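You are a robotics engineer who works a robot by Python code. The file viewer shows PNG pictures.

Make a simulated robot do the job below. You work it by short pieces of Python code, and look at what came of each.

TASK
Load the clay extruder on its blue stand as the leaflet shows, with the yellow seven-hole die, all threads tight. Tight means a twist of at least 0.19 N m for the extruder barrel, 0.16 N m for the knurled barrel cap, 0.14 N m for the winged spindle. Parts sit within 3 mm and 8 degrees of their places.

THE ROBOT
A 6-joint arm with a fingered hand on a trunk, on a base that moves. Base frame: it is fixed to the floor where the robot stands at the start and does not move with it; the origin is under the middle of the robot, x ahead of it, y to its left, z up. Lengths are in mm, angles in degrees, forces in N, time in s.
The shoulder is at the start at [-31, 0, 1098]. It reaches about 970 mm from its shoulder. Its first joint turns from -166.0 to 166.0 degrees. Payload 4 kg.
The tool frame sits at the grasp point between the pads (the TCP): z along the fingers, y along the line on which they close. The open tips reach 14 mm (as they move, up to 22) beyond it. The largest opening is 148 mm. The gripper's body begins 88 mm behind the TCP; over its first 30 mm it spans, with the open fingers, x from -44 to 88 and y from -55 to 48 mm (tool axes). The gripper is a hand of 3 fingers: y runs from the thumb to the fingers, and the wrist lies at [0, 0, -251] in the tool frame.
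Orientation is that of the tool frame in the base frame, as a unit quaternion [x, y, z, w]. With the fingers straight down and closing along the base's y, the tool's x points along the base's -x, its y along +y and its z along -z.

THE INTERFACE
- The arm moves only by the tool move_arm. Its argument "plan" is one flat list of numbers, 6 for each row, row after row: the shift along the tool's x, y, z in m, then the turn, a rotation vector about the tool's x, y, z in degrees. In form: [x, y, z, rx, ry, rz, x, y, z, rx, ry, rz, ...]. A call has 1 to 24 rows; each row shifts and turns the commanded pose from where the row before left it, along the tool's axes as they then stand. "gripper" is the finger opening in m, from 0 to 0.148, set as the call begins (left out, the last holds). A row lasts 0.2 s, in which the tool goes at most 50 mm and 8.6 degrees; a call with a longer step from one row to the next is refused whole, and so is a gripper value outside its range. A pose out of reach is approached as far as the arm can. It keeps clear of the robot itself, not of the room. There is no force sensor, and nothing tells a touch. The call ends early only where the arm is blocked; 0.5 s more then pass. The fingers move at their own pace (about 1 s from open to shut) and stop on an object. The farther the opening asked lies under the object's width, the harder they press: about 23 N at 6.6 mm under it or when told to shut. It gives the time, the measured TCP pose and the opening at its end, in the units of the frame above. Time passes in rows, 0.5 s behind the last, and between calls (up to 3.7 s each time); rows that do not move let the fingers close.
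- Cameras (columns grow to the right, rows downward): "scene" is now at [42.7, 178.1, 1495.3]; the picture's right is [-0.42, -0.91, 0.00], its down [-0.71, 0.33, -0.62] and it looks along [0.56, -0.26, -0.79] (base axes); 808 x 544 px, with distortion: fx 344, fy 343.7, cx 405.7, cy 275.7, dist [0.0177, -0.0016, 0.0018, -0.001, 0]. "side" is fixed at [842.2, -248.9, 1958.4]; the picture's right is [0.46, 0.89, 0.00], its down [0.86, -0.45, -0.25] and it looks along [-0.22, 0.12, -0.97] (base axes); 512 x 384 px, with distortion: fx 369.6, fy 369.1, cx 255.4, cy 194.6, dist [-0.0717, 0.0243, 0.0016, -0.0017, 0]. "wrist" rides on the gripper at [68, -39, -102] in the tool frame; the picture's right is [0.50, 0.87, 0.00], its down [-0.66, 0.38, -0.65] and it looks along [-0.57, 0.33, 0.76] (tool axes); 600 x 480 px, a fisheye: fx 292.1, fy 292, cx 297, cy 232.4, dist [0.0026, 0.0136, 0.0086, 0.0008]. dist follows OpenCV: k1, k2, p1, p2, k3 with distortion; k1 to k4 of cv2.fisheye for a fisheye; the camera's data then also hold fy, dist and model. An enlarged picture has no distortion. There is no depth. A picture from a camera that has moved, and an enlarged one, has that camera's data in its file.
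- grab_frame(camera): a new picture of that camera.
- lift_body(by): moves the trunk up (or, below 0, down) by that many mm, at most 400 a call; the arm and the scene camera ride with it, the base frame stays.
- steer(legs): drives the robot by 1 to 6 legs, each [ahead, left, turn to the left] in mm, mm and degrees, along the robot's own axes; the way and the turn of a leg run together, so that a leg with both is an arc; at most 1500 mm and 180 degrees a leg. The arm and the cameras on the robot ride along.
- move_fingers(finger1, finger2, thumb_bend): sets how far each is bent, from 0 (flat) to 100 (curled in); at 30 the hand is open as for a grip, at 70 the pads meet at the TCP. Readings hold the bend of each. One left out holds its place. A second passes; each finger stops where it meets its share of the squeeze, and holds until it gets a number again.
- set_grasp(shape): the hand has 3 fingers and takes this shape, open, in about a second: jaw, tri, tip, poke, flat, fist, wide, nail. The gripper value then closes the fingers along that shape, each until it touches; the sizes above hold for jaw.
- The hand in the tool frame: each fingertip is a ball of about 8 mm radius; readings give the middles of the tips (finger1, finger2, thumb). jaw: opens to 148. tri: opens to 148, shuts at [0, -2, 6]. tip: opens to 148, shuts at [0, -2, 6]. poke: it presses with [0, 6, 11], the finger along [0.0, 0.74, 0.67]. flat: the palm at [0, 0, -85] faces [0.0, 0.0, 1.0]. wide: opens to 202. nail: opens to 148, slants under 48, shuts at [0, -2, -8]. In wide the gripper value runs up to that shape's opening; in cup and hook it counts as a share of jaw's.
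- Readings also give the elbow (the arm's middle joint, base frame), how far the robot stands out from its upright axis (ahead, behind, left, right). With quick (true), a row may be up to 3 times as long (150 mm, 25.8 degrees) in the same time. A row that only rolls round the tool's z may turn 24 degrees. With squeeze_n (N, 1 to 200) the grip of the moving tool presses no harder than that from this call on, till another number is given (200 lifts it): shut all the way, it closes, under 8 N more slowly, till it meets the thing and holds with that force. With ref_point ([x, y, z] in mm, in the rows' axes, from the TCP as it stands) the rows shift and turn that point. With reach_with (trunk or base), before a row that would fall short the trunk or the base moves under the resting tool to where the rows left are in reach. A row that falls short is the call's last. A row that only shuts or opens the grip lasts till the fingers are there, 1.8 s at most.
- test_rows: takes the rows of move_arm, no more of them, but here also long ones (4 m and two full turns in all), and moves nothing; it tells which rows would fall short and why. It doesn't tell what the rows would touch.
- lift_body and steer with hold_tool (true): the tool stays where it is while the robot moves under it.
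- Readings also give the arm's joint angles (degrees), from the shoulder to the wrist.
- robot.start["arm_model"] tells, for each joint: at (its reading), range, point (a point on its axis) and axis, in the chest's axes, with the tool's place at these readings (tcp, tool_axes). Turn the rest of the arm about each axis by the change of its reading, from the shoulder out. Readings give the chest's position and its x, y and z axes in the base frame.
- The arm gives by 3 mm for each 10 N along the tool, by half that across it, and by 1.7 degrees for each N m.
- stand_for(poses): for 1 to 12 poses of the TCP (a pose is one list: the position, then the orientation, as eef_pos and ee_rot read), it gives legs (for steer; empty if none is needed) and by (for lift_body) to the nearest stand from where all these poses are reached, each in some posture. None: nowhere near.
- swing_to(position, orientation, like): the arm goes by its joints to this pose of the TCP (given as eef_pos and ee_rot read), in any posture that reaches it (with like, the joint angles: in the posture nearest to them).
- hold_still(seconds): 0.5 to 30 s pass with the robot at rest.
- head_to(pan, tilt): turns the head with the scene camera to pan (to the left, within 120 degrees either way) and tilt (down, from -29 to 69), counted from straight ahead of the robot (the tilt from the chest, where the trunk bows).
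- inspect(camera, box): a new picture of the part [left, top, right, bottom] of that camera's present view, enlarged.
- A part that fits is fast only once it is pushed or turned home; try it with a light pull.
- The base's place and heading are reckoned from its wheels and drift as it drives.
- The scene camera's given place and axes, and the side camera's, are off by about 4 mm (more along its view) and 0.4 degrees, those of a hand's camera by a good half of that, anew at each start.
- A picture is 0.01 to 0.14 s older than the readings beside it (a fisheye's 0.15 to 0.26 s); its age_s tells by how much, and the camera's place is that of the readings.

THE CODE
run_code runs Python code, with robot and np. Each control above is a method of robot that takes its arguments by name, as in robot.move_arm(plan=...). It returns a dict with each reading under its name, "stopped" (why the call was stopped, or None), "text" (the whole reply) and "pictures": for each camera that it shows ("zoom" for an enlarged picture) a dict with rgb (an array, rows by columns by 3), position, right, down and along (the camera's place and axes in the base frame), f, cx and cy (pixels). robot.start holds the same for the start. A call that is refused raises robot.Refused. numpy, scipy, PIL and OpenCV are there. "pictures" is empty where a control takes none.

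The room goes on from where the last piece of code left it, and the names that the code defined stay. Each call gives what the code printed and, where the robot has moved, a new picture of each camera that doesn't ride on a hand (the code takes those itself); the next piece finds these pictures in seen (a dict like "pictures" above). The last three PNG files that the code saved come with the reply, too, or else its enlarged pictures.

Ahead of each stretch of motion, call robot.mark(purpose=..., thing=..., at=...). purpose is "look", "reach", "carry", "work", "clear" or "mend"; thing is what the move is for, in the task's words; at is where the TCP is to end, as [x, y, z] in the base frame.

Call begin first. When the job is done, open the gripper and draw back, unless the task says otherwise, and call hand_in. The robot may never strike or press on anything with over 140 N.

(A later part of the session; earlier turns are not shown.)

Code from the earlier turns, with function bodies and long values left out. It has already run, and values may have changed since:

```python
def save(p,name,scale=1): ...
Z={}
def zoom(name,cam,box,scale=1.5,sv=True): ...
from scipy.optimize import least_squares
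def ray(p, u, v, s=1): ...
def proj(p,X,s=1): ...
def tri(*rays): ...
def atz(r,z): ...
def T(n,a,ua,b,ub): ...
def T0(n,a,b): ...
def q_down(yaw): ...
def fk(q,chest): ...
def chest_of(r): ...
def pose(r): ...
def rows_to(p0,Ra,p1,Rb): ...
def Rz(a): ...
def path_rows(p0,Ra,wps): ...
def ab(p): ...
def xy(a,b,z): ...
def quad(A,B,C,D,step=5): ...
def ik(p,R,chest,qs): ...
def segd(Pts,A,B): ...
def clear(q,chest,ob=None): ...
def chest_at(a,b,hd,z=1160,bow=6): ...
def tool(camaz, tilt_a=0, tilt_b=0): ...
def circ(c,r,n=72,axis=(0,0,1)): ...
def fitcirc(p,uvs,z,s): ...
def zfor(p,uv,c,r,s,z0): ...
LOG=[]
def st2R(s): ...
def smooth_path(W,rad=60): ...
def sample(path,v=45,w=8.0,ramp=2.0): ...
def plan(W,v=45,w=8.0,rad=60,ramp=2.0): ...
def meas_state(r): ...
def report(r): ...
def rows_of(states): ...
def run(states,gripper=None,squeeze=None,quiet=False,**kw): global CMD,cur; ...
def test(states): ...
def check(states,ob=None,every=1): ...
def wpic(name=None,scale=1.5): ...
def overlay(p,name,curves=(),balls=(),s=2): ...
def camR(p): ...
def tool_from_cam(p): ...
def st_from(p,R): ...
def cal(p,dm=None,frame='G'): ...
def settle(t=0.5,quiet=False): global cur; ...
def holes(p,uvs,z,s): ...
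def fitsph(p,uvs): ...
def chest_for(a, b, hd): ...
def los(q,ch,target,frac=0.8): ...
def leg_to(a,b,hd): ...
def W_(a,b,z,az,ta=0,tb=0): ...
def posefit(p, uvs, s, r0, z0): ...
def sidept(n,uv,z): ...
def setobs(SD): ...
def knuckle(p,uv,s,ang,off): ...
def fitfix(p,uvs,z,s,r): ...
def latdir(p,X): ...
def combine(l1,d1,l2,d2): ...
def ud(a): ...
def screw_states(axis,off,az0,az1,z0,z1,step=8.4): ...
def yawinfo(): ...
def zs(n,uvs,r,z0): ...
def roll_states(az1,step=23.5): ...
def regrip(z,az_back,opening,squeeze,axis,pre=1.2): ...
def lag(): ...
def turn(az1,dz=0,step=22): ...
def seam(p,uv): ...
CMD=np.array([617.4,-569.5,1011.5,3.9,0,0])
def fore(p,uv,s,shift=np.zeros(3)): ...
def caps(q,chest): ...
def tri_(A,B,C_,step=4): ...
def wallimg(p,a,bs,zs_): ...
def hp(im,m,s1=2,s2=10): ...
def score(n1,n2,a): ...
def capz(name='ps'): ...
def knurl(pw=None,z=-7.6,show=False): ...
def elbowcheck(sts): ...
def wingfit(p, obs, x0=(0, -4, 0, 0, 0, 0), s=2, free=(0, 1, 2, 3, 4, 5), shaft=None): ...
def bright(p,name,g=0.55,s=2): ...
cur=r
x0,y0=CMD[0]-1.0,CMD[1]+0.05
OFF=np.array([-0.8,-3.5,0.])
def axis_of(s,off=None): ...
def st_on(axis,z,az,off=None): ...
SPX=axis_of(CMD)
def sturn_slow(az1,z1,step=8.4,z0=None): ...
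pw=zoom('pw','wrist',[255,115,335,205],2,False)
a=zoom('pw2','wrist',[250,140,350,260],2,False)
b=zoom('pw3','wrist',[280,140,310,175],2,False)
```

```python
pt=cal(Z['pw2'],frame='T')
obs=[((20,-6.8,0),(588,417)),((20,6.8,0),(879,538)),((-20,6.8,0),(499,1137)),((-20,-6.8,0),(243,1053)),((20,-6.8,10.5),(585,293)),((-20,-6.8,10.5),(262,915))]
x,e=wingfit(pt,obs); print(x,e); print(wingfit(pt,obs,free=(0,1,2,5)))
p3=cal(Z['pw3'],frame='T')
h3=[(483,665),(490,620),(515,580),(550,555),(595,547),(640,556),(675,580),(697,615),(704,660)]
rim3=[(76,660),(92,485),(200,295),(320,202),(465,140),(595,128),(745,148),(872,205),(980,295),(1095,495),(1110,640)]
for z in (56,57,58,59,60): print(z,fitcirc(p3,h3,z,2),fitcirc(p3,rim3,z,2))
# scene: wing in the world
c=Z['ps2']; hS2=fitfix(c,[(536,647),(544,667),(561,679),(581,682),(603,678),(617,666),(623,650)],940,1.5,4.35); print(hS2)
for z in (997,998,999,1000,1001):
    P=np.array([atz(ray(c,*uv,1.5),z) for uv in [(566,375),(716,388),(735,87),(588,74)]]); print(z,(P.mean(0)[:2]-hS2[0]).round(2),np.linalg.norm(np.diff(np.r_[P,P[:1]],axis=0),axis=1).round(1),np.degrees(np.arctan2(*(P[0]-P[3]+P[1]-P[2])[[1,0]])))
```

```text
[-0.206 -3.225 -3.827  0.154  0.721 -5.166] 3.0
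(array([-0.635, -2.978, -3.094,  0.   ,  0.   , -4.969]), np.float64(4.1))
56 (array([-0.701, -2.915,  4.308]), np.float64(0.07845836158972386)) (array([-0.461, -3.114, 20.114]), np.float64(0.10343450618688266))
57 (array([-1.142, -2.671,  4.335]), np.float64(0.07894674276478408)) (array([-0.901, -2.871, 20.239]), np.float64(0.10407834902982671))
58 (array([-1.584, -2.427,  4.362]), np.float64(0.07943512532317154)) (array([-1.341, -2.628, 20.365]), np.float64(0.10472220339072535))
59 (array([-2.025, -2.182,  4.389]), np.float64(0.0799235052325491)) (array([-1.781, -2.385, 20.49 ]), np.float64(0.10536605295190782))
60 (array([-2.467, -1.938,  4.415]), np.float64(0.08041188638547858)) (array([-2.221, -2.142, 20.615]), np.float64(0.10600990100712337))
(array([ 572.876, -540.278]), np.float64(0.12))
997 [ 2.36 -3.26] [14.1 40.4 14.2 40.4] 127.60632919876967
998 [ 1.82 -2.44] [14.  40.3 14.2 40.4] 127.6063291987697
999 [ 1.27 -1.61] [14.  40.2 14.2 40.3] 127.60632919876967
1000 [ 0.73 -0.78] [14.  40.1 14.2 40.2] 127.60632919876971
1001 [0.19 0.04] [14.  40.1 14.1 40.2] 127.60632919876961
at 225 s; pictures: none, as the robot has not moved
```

```python
sturn_slow(4,996); print(cur['fingertips'])
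a=zoom('pw2','wrist',[250,140,350,260],2,False); bright(a,'pw2.png')
b=zoom('pw3','wrist',[280,140,310,175],2,False); bright(b,'pw3.png',0.8)
c=zoom('ps2','scene',[446,244,472,276],1.5,True)
```

```text
t 229.0 stop None | meas [ 580.6   -541.     996.       3.985   -0.047   -0.105] | meas-cmd [ 0.791 -1.192  0.    -0.015 -0.047 -0.105] | gap 15.2 | q [58.0, 21.9, 0.0, 115.8, 6.3, 40.0, 64.4]
   yaw lag cam 0.09 read -0.02
[[15.4, 9.0, 6.2], [-14.7, 8.8, 6.7], [0.4, -17.6, 5.3]]
pw2 (600, 600, 3) 1404.8 284.4 464.9 [ 657.9 -537.2 1098.5] [-0.651 -0.046 -0.758]
pw3 (600, 600, 3) 2238.2 315.8 889.3 [ 657.9 -537.2 1098.5] [-0.651 -0.046 -0.758]
ps2 (545, 808, 3) 5442.0 -439.4 521.3 [ 268.7  -77.  1561.9] [ 0.465 -0.445 -0.766]
at 229 s; pictures: scene, side, pw2.png, pw3.png, ps2.png
```

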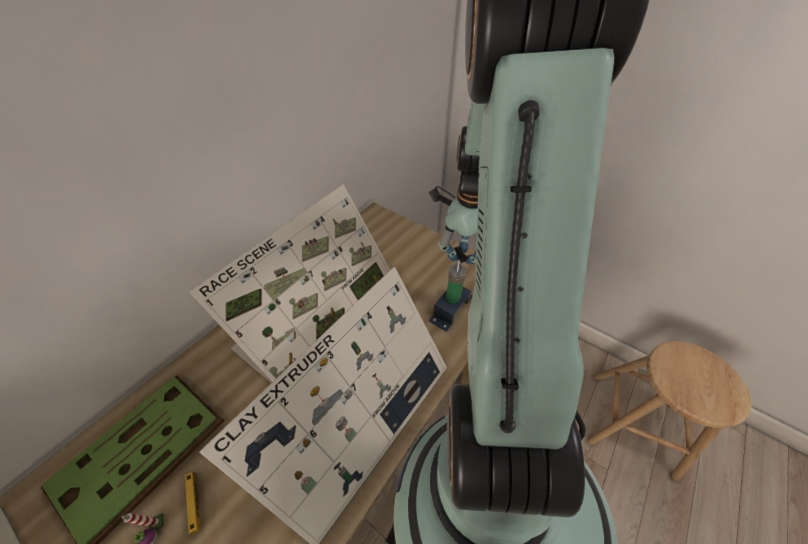

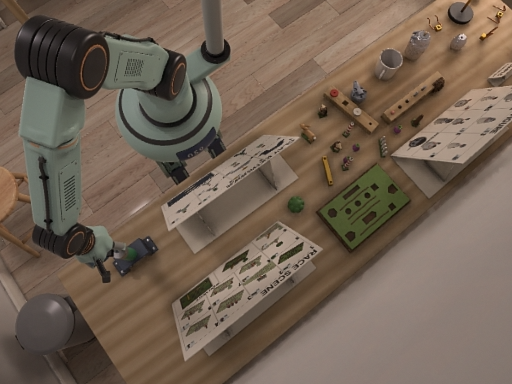

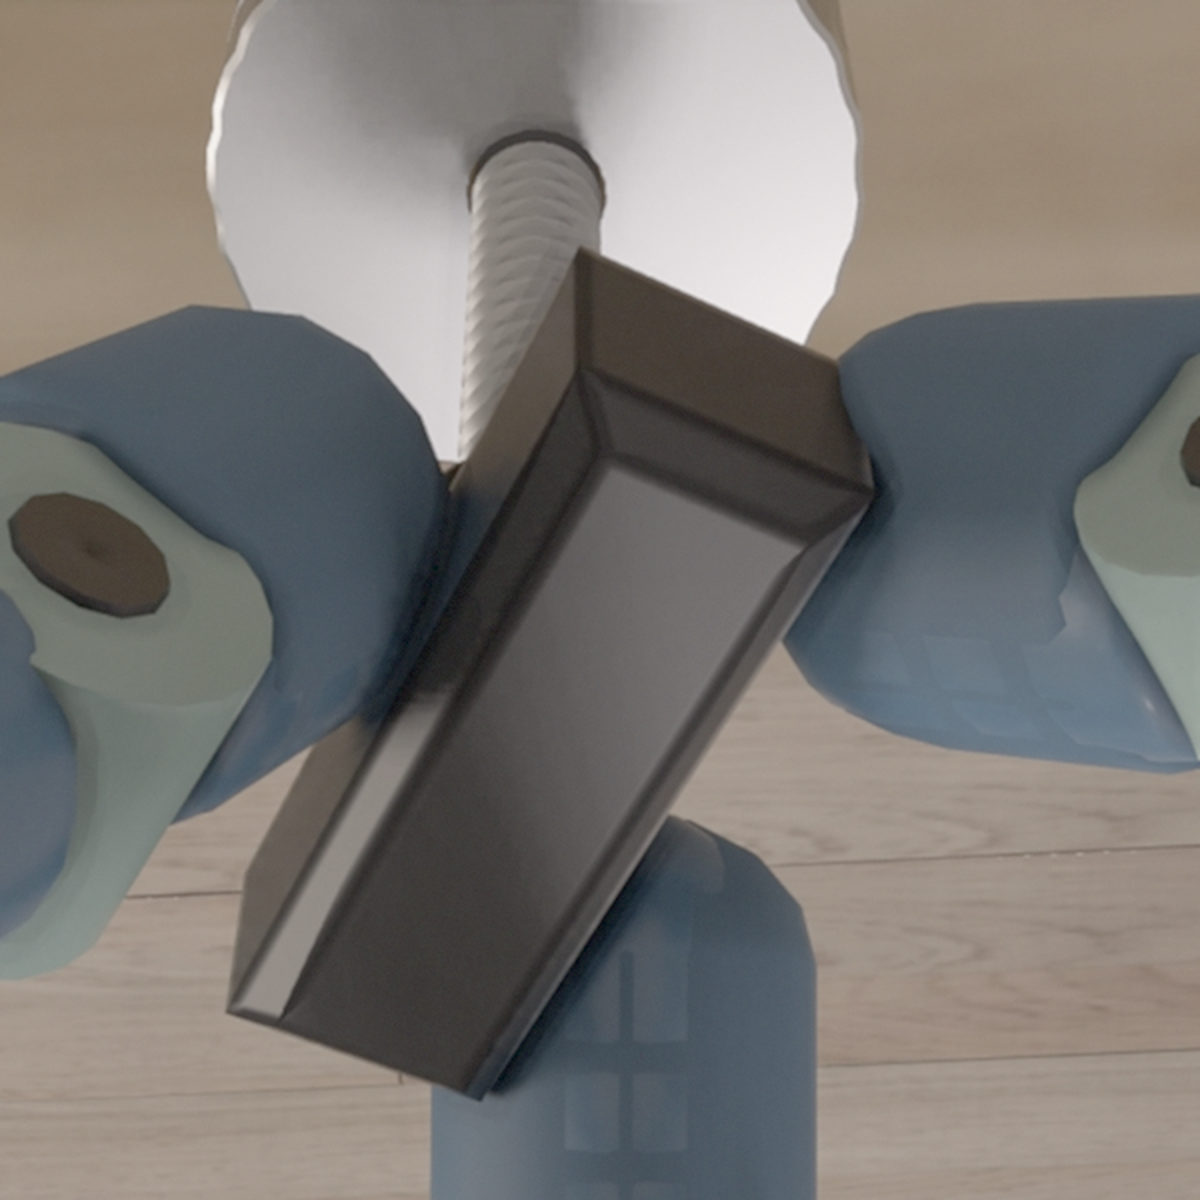

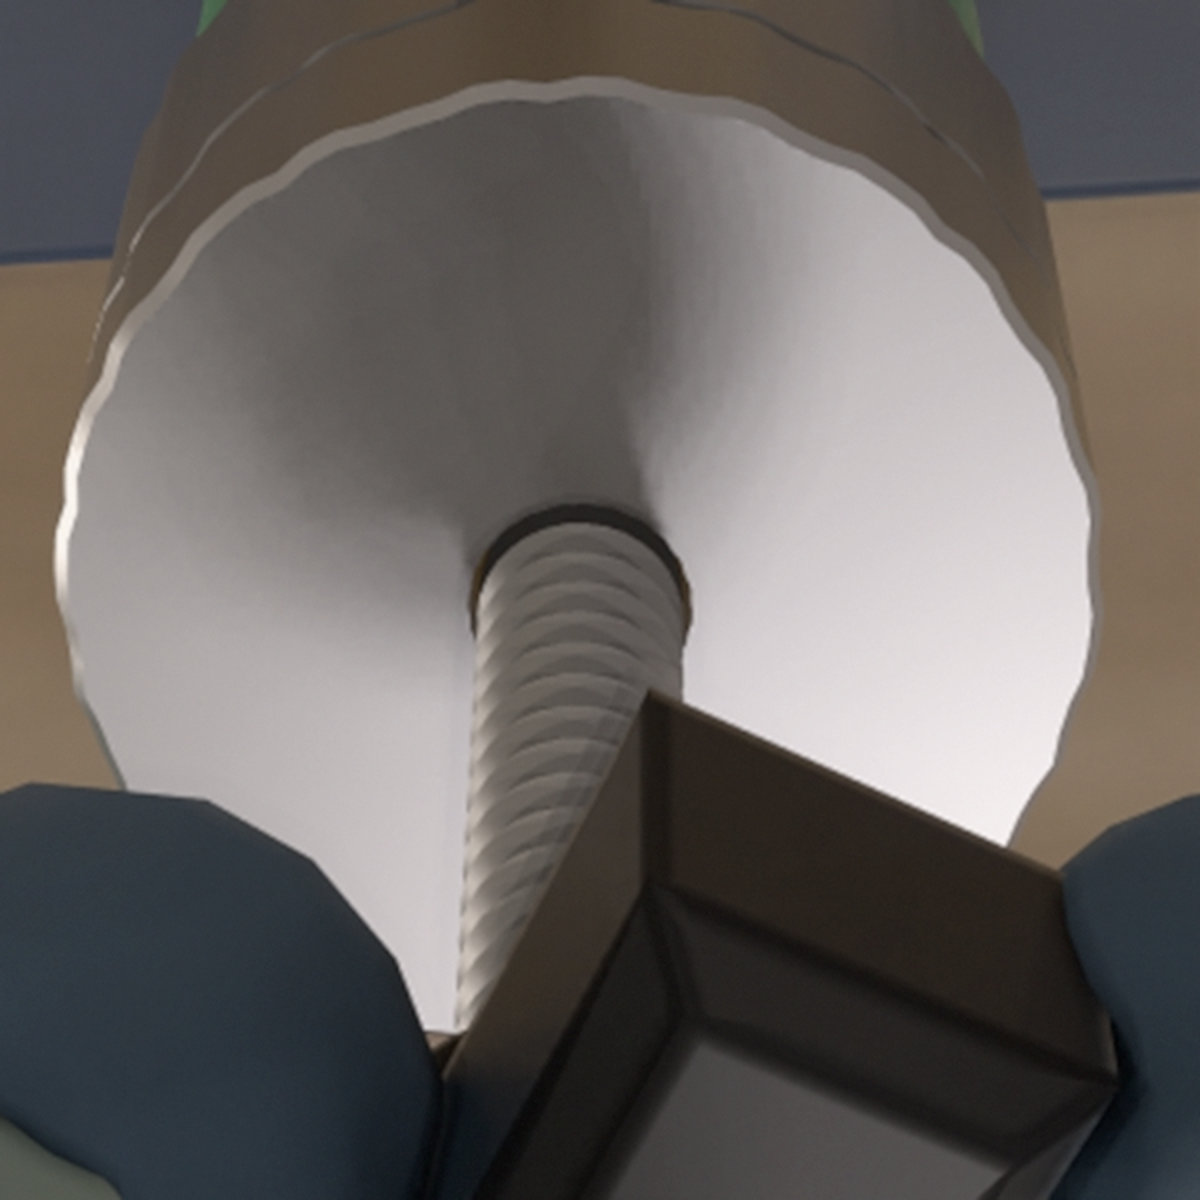

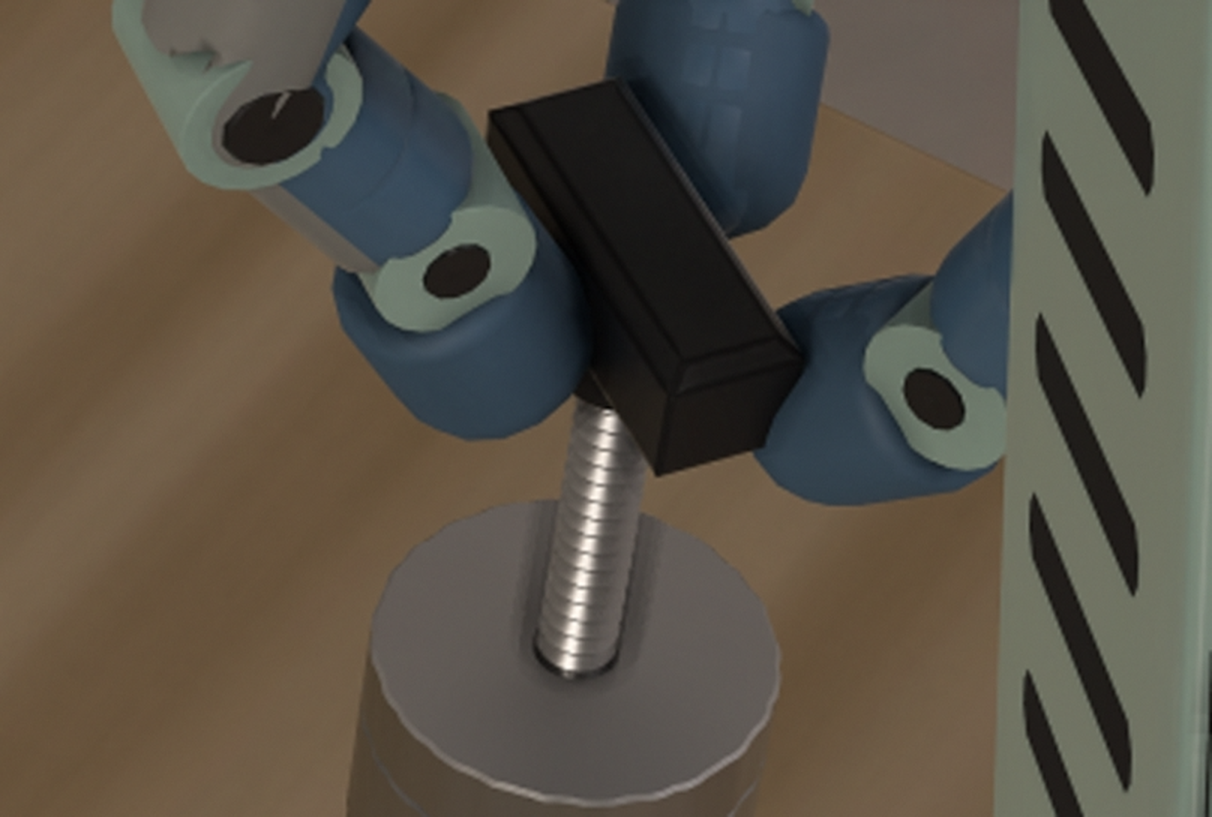

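```python
pt=cal(Z['pw2'],frame='T')
obs=[((20,-6.8,0),(583,367)),((20,6.8,0),(876,493)),((-20,6.8,0),(483,1103)),((-20,-6.8,0),(226,1012)),((20,-6.8,10.5),(579,245)),((-20,-6.8,10.5),(245,875))]
x,e=wingfit(pt,obs); print(x,e); print(wingfit(pt,obs,free=(0,1,2,5)))
p3=cal(Z['pw3'],frame='T')
h3=[(469,610),(478,565),(503,530),(540,508),(582,502),(625,510),(662,535),(685,570),(692,610)]
t3=[(477,620),(487,578),(510,548),(545,527),(580,521),(617,528),(650,550),(673,582),(682,620)]
rim3=[(54,560),(65,460),(112,340),(200,225),(310,145),(505,80),(595,75),(740,100),(875,160),(980,252),(1065,380),(1102,520)]
for z in (56,57,58,59): print(z,fitcirc(p3,h3,z,2),fitcirc(p3,t3,z,2),fitcirc(p3,rim3,z,2))
c=Z['ps2']; hS2=fitfix(c,[(532,645),(540,665),(557,677),(577,680),(599,676),(613,664),(619,648)],940,1.5,4.35); print(hS2)
for z in (999,1000,1001,1002):
    P=np.array([atz(ray(c,*uv,1.5),z) for uv in [(666,393),(803,357),(623,78),(488,111)]]); print(z,(P.mean(0)[:2]-hS2[0]).round(2),np.linalg.norm(np.diff(np.r_[P,P[:1]],axis=0),axis=1).round(1),np.degrees(np.arctan2(*(P[0]-P[3]+P[1]-P[2])[[1,0]])))
print('tipS',fitfix(c,[(538,645),(545,661),(558,671),(577,674),(598,670),(612,658)],940,1.5,4)[0]-hS2[0])
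print(st_from(*tool_from_cam(Z['pw3'])))
d=zoom('ps3','scene',[454,266,462,274],1.5,True)
```

```text
[ 1.485 -4.768 -3.585  0.287  0.79  -4.398] 3.3
(array([ 1.043, -4.524, -2.807,  0.   ,  0.   , -4.188]), np.float64(4.3))
56 (array([ 0.657, -4.294,  4.313]), np.float64(0.020137674068206657)) (array([ 0.234, -4.103,  3.948]), np.float64(0.03999814194668039)) (array([ 0.817, -4.403, 20.257]), np.float64(0.06501738693414438))
57 (array([ 0.224, -4.059,  4.34 ]), np.float64(0.02026302585246942)) (array([-0.202, -3.866,  3.973]), np.float64(0.04024711994037222)) (array([ 0.385, -4.168, 20.383]), np.float64(0.06542210429109829))
58 (array([-0.209, -3.823,  4.367]), np.float64(0.020388377217722464)) (array([-0.637, -3.629,  3.997]), np.float64(0.04049609597049564)) (array([-0.047, -3.933, 20.51 ]), np.float64(0.06582681657041078))
59 (array([-0.642, -3.587,  4.394]), np.float64(0.020513728092835137)) (array([-1.073, -3.392,  4.022]), np.float64(0.040745072694454265)) (array([-0.479, -3.698, 20.636]), np.float64(0.06623152735446425))
(array([ 573.1  , -540.342]), np.float64(0.12))
999 [ 0.96 -0.78] [14.2 39.3 14.2 39.5] 155.98256030301243
1000 [0.42 0.05] [14.1 39.2 14.2 39.4] 155.98256030301238
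1001 [-0.12  0.87] [14.1 39.2 14.2 39.3] 155.9825603030124
1002 [-0.67  1.7 ] [14.1 39.1 14.2 39.2] 155.9825603030124
tipS [ 0.22  -0.424]
[ 579.801 -542.768  996.267    4.087   -0.17     0.013]
ps3 (545, 808, 3) 5442.0 -423.3 362.9 [ 268.7  -77.  1561.9] [ 0.465 -0.445 -0.766]
at 229 s; pictures: ps3.png
```

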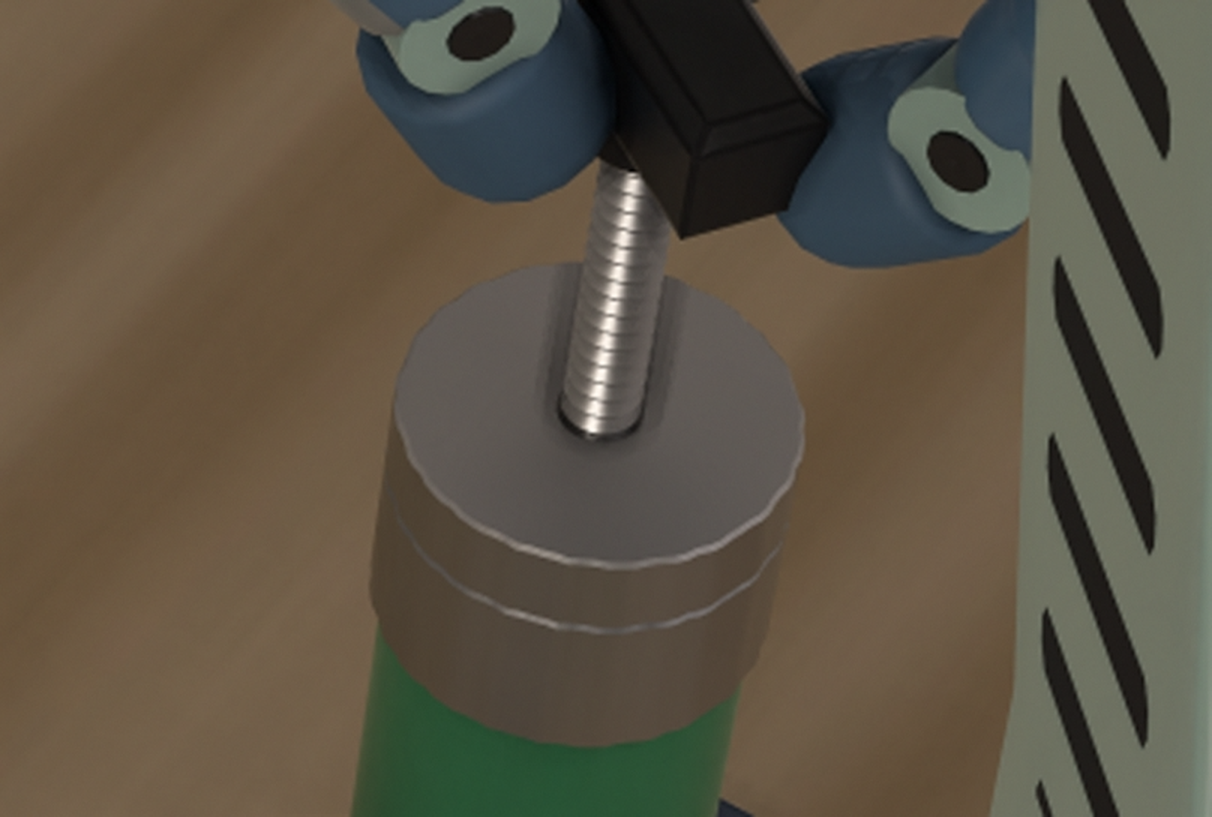

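```python
sturn_slow(-98,995.0); print(cur['fingertips'])
b=zoom('pw3','wrist',[280,140,310,175],2,False)
c0=zoom('ps2','scene',[446,244,472,276],1.5,True)
run([st_on(SPX,997,-98),st_on(SPX,999,-98)]); settle(); print(cur['fingertips'])
a=zoom('pw2','wrist',[250,140,350,260],2,False); bright(a,'pw2.png')
c=zoom('ps3','scene',[446,244,472,276],1.5,True)
```

```text
t 232.0 stop None | meas [ 578.2   -534.3    995.     -98.152    0.       0.   ] | meas-cmd [ 0.826  0.487  0.    -0.152  0.     0.   ] | gap 15.9 | q [57.8, 21.3, 0.0, 117.0, 6.4, 39.4, 166.7]
   yaw lag cam -0.08 read -0.15
[[16.5, 9.5, 4.8], [-17.2, 9.8, 5.9], [0.4, -17.6, 5.3]]
pw3 (600, 600, 3) 2238.2 315.8 889.3 [ 566.4 -613.4 1097.2] [ 0.093  0.649 -0.755]
ps2 (545, 808, 3) 5442.0 -439.4 521.3 [ 269.3  -76.9 1562. ] [ 0.465 -0.445 -0.766]
t 232.8 stop None | meas [ 577.4   -536.9    998.     -98.049    0.03    -0.111] | meas-cmd [ 0.026 -2.113 -1.    -0.049  0.03  -0.111] | gap 13.9 | q [57.9, 21.1, 0.0, 116.7, 6.3, 40.0, 166.6]
t 233.3 stop None | meas [ 576.4   -535.3    998.9    -98.049    0.03    -0.111] | meas-cmd [-0.974 -0.513 -0.1   -0.049  0.03  -0.111] | gap 16.6 | q [57.9, 21.0, 0.0, 116.8, 6.3, 40.0, 166.6]
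[[17.6, 8.8, 4.7], [-18.9, 8.8, 6.1], [-0.6, -19.1, 5.9]]
pw2 (600, 600, 3) 1404.8 284.4 464.9 [ 565.1 -614.1 1100. ] [ 0.092  0.65  -0.754]
ps3 (545, 808, 3) 5442.0 -439.4 521.3 [ 268.6  -76.7 1561.9] [ 0.465 -0.445 -0.765]
at 233 s; pictures: scene, side, ps2.png, pw2.png, ps3.png
```

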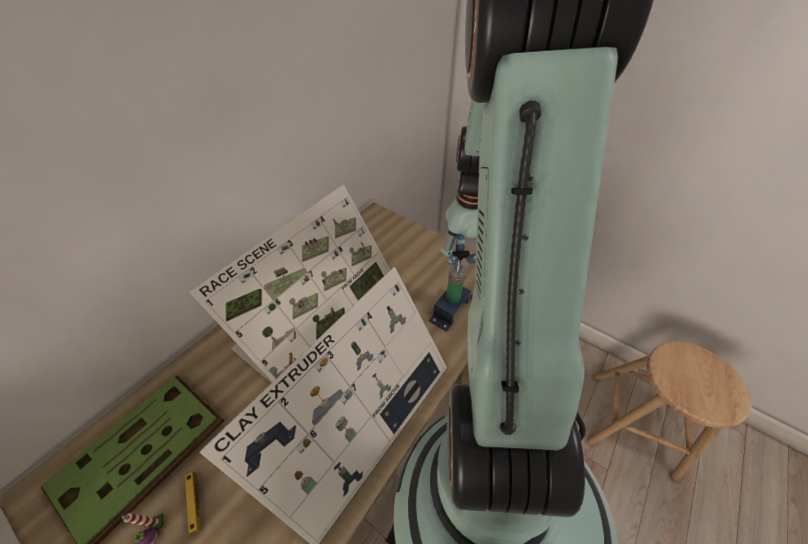

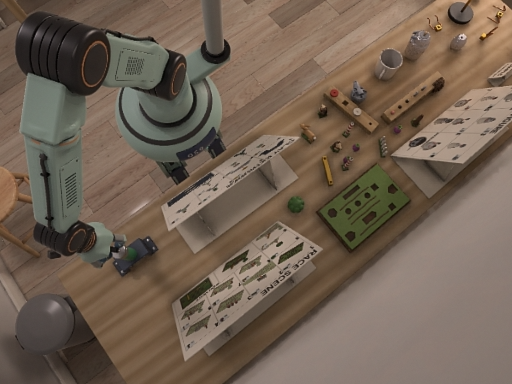

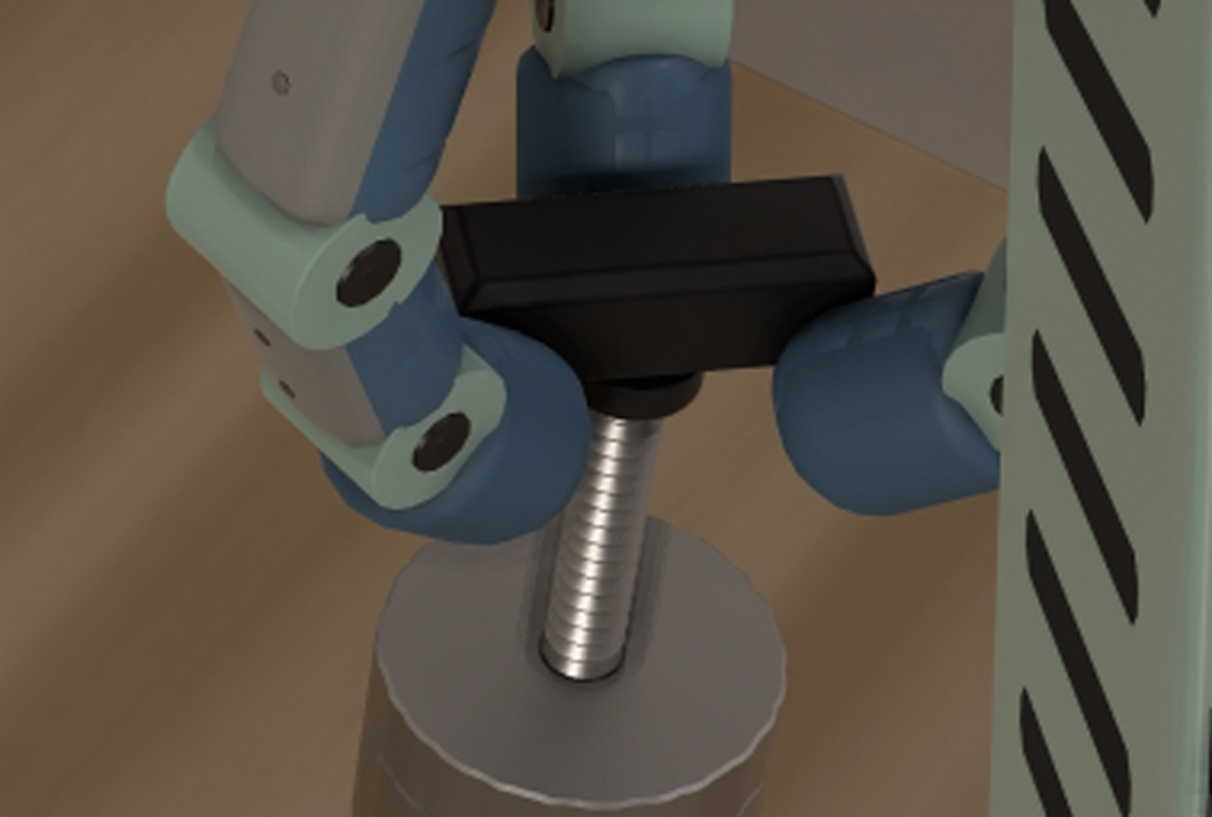

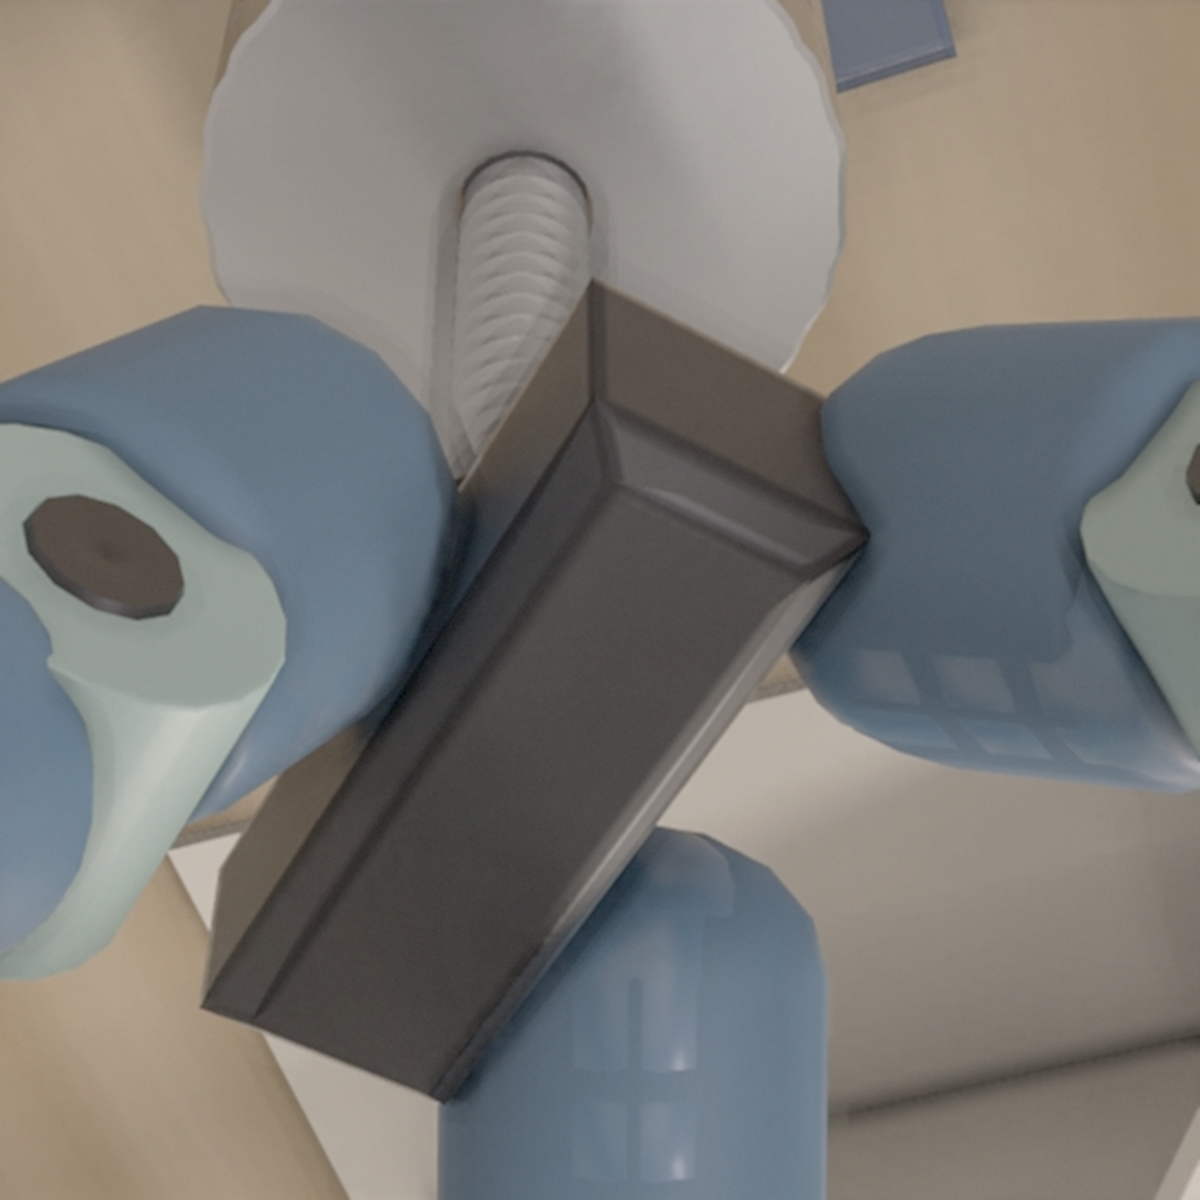

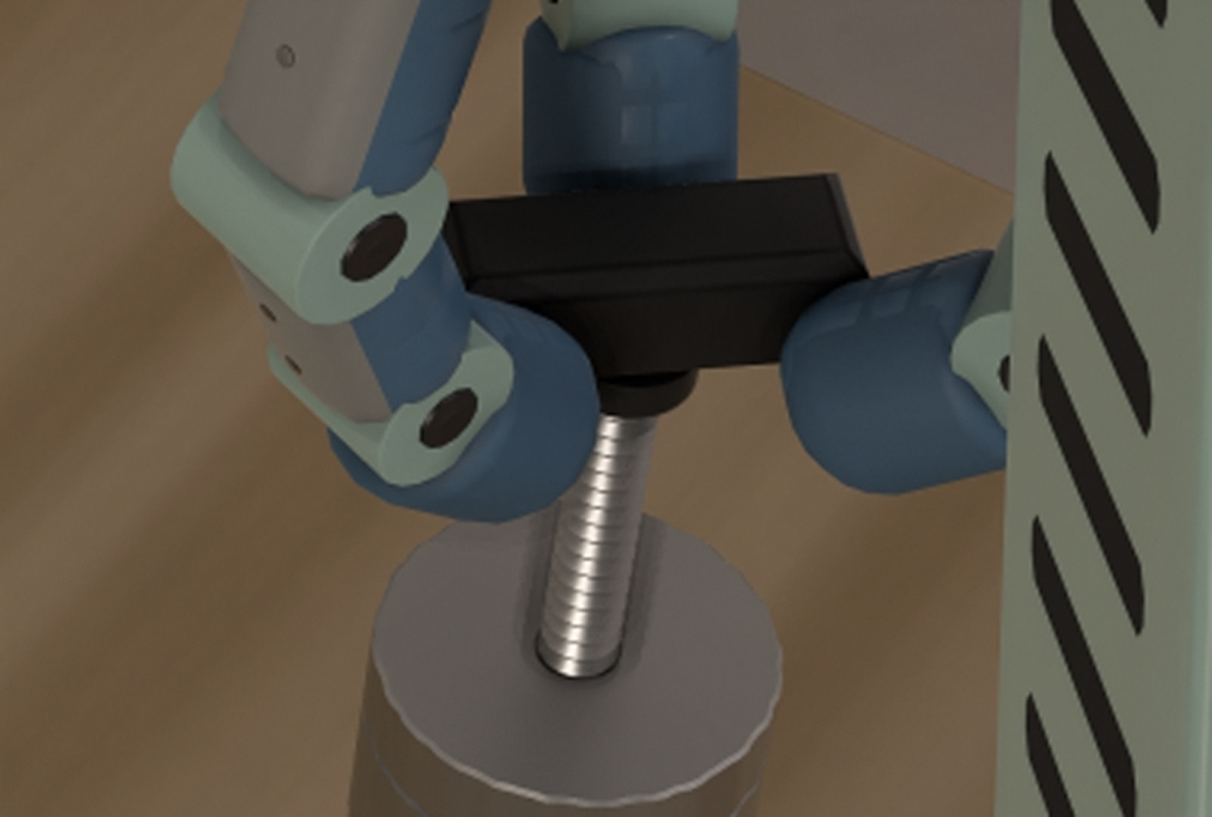

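```python
SPX=np.array([581.0,-536.3])
def offk(k,d=4.2):
    a=np.radians({'f1':30,'f2':150,'th':270}[k]); return np.array([d*np.cos(a),d*np.sin(a),0])
def windback(z,az1,off):
    global OFF
    a0=CMD[3]; n=int(np.ceil((az1-a0-16)/23.8))
    sts=[CMD.copy(),[SPX[0],SPX[1],z,a0+8,0,0]]+[[SPX[0],SPX[1],z,a0+8+(az1-a0-16)*t,0,0] for t in np.arange(1,n+1)/n]
    OFF=off; sts.append(st_on(SPX,z,az1)); run(sts,gripper=52)
def stroke(az1,dz=0,close=None,squeeze=None,step=22.6):
    global CMD,cur
    rows=[]; a=CMD[3]-az1
    if close is not None: rows.append([0]*6)
    if dz: f=min(8,a); rows.append([0,0,-dz/1000,0,0,f]); a-=f
    n=int(np.ceil(a/step)); rows+=[[0,0,0,0,0,a/max(n,1)]]*n
    k=dict(plan=[float(v) for r_ in rows for v in r_],ref_point=[float(v) for v in OFF])
    if close is not None: k['gripper']=close/1000
    if squeeze: k['squeeze_n']=squeeze
    axis=axis_of(CMD); r=robot.move_arm(**k); cur=r; CMD=st_on(axis,CMD[2]+dz,az1); LOG.append((CMD.copy(),r)); report(r)
    if r['stopped']: print('STOPPED',r['text'])
    print('   ',r['fingertips']); return r
windback(999.3,202,offk('f1'))
a=zoom('pw1','wrist',[230,120,370,290],2,False); bright(a,'pw1.png',0.7)
```

```text
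t 237.5 stop None | meas [ 584.9   -539.7    999.5    202.204    0.192   -0.17 ] | meas-cmd [ 0.59  -0.814  0.2    0.204  0.192 -0.17 ] | gap 51.5 | q [57.5, 21.9, 0.0, 115.1, 6.0, 40.9, -132.9]
pw1 (600, 600, 3) 971.1 288.8 401.6 [ 511.4 -568.4 1101.4] [ 0.603  0.248 -0.758]
at 237 s; pictures: scene, side, pw1.png
```

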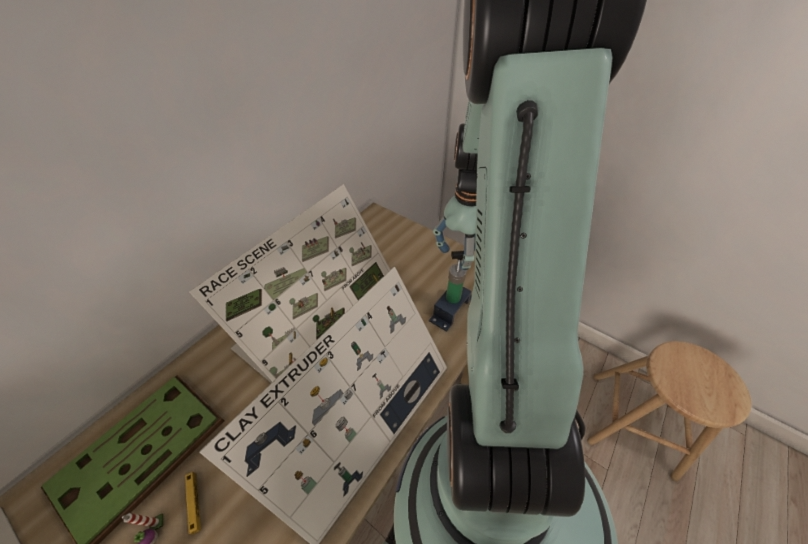

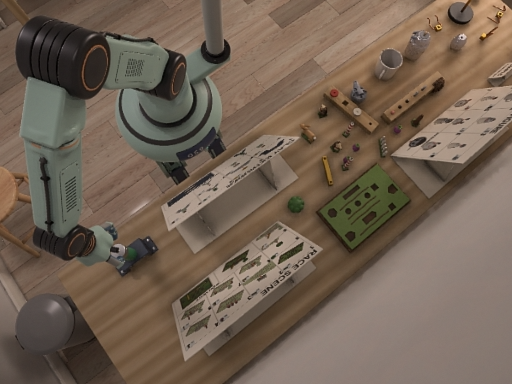

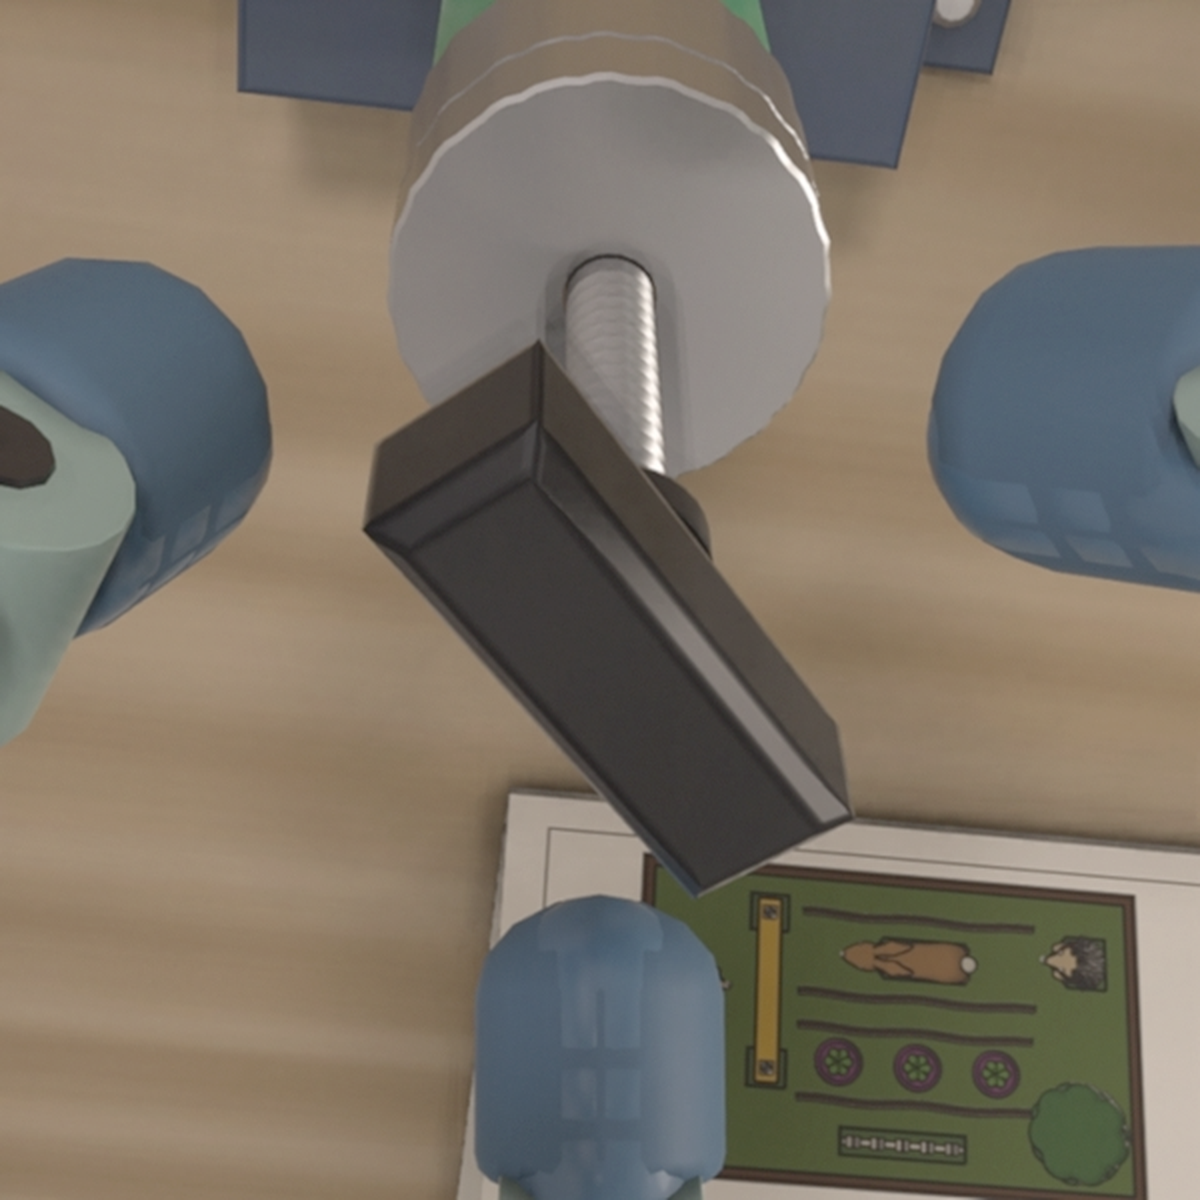

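```python
pt=cal(Z['pw1'],frame='T')
obs=[((20,-6.8,0),(363,528)),((20,6.8,0),(539,420)),((-20,6.8,0),(853,816)),((-20,-6.8,0),(698,896)),((20,6.8,10.5),(540,340)),((20,-6.8,10.5),(377,445)),((-20,6.8,10.5),(835,722))]
print(wingfit(pt,obs,x0=(3,2,0,0,0,-60),free=(0,1,2,5)),OFF)
try:
    stroke(-98,-1.0,close=18,squeeze=12)
except robot.Refused as e: print('refused',e)
a=zoom('pw2','wrist',[230,120,370,290],2,False); bright(a,'pw2.png',0.7)
c=zoom('ps3','scene',[446,244,472,276],1.5,True)
```

```text
(array([  1.156,   1.399,   2.547,   0.   ,   0.   , -64.821]), np.float64(4.9)) [3.637 2.1   0.   ]
t 241.4 stop None | meas [ 585.3   -535.3    997.6    -98.049   -0.17     0.192] | meas-cmd [ 0.406 -0.573 -0.7   -0.049 -0.17   0.192] | gap 18.8 | q [56.9, 21.6, 0.0, 115.9, 6.2, 39.9, 167.7]
    [[14.1, 8.9, 5.4], [-10.0, 2.2, 2.1], [-0.5, -13.4, 3.7]]
pw2 (600, 600, 3) 971.1 288.8 401.6 [ 575.6 -613.8 1098.2] [ 0.093  0.646 -0.757]
ps3 (545, 808, 3) 5442.0 -439.4 521.3 [ 269.5  -77.1 1562. ] [ 0.465 -0.445 -0.766]
at 241 s; pictures: scene, side, pw2.png, ps3.png
```

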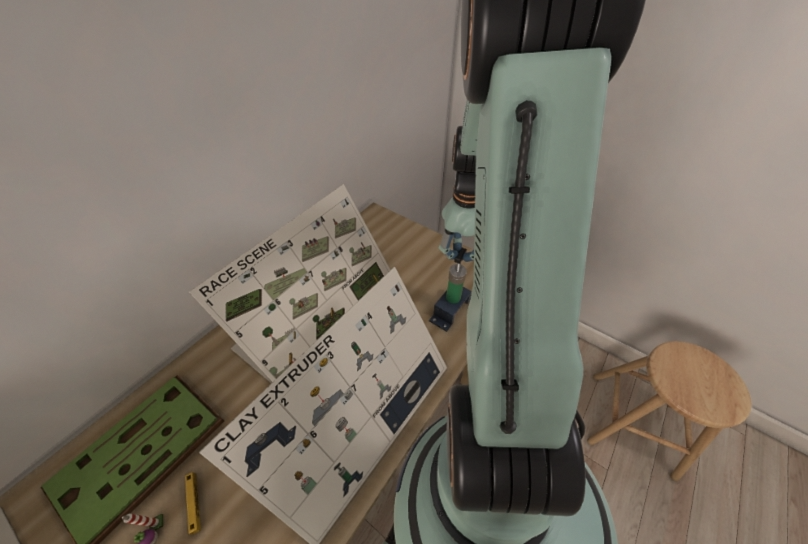

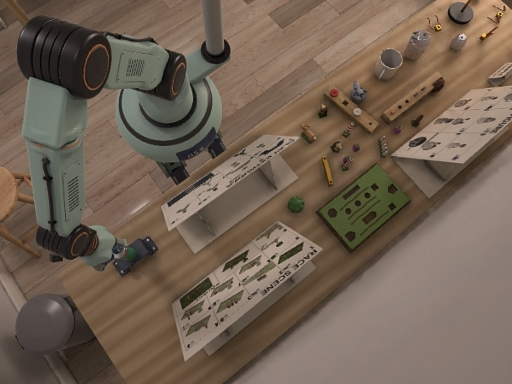

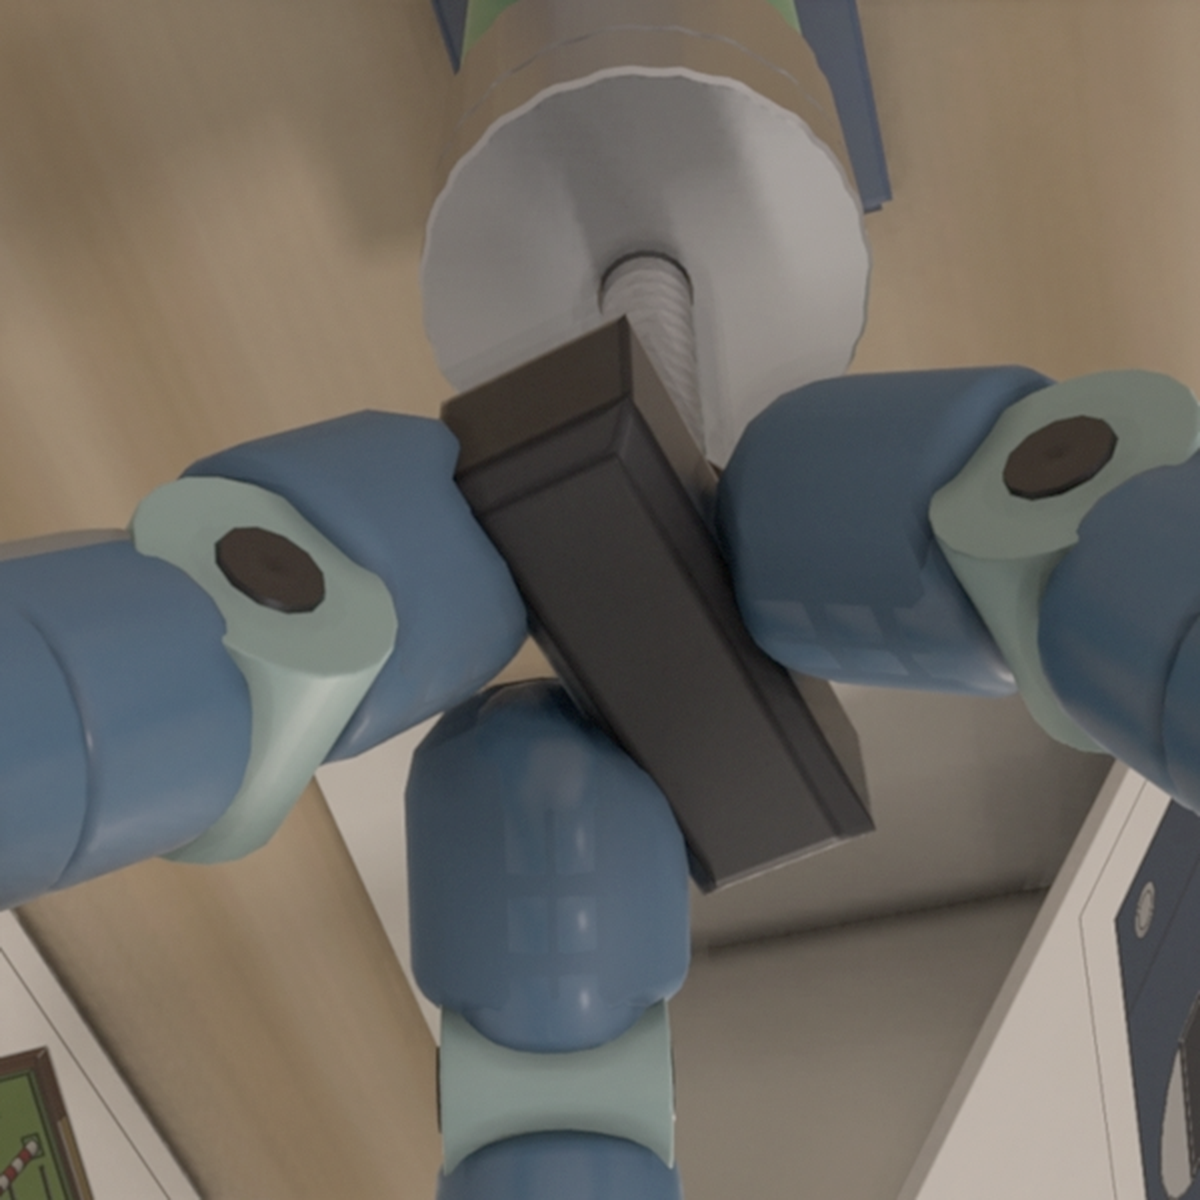

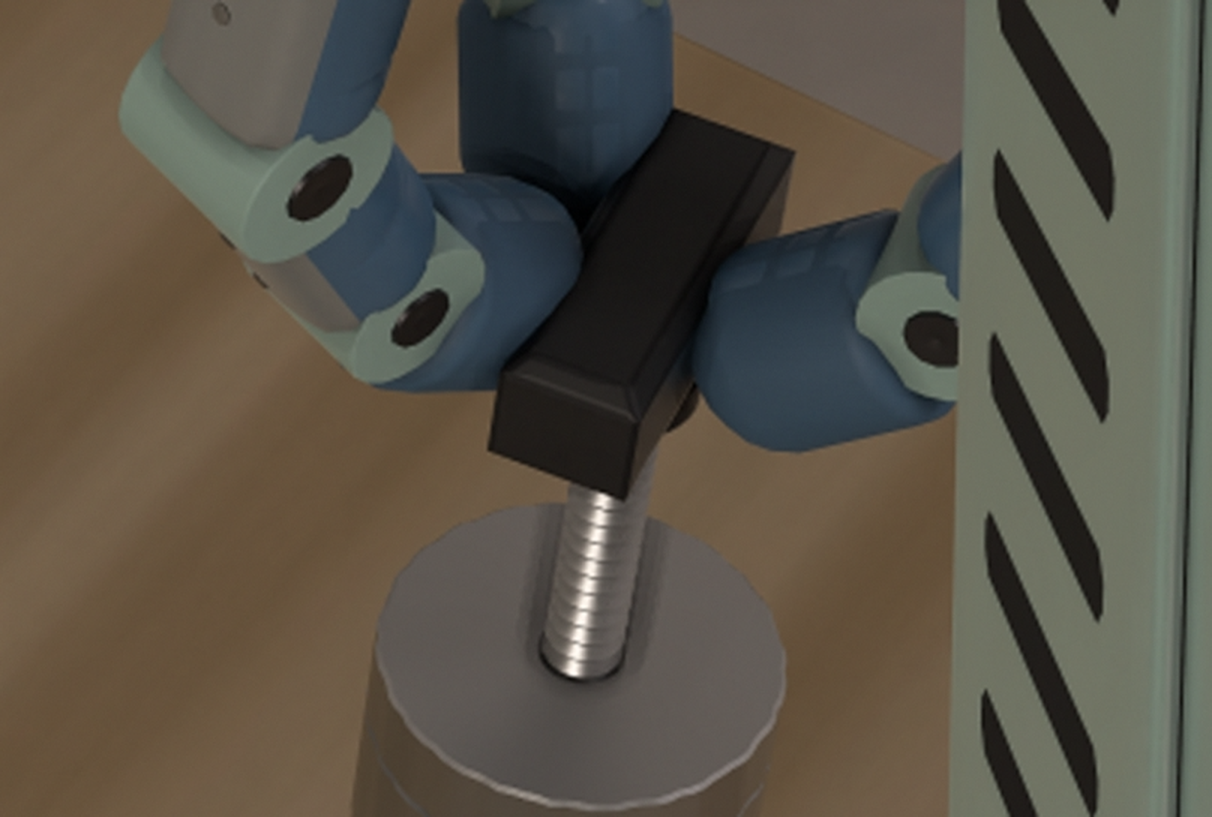

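```python
def wingz(c,corners,holeUV):
    h=atz(ray(c,*holeUV,1.5),940)[:2]
    f=lambda z:np.array([atz(ray(c,*uv,1.5),z[0]) for uv in corners]).mean(0)[:2]-h
    r=least_squares(f,[998.]); z=r.x[0]; P=np.array([atz(ray(c,*uv,1.5),z) for uv in corners])
    print('wing z %.2f'%z,'res',r.fun.round(2),np.linalg.norm(np.diff(np.r_[P,P[:1]],axis=0),axis=1).round(1),'az %.1f'%(np.degrees(np.arctan2(*(P[0]-P[3]+P[1]-P[2])[[1,0]]))%180)); return z
wingz(Z['ps3'],[(502,373),(637,417),(795,153),(672,108)],(583.5,650))
pt=cal(Z['pw2'],frame='T')
obs=[((20,-6.8,0),(456,478)),((20,6.8,0),(631,398)),((-20,6.8,0),(875,827)),((-20,-6.8,0),(707,894)),((20,6.8,10.5),(625,314)),((20,-6.8,10.5),(442,408)),((-20,6.8,10.5),(858,735))]
print(wingfit(pt,obs,x0=(3,2,0,0,0,-60),free=(0,1,2,5)),OFF)
```

```text
wing z 996.73 res [0.03 0.02] [13.4 39.4 12.8 40.3] az 107.3
(array([  3.901,   3.727,   2.351,   0.   ,   0.   , -57.518]), np.float64(14.2)) [3.637 2.1   0.   ]
at 241 s; pictures: none, as the robot has not moved
```

```python
def look():
    a=zoom('pw2','wrist',[230,120,370,290],2,False); bright(a,'pw2.png',0.7)
    c=zoom('ps3','scene',[446,244,472,276],1.5,True)
windback(996.2,199,offk('f2'))
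stroke(-98,-1.0,close=20,squeeze=8); look()
```

```text
t 245.9 stop None | meas [ 577.1   -538.6    997.4    199.217    0.       0.   ] | meas-cmd [ 0.071 -0.933  1.2    0.217  0.     0.   ] | gap 52.3 | q [58.0, 21.4, 0.0, 116.5, 6.1, 39.8, -130.7]
t 249.8 stop None | meas [ 581.6   -541.9    995.     -97.895   -0.111   -0.03 ] | meas-cmd [ 1.185 -1.441 -0.2    0.105 -0.111 -0.03 ] | gap 20.7 | q [58.1, 22.1, 0.0, 115.6, 6.5, 39.9, 166.0]
    [[14.8, 6.6, 5.2], [-15.8, 7.2, 5.3], [-0.4, -16.8, 5.2]]
pw2 (600, 600, 3) 971.1 288.8 401.6 [ 569.3 -621.  1096.4] [ 0.091  0.649 -0.755]
ps3 (545, 808, 3) 5442.0 -439.4 521.3 [ 268.8  -76.8 1561.9] [ 0.465 -0.445 -0.766]
at 250 s; pictures: scene, side, pw2.png, ps3.png
```

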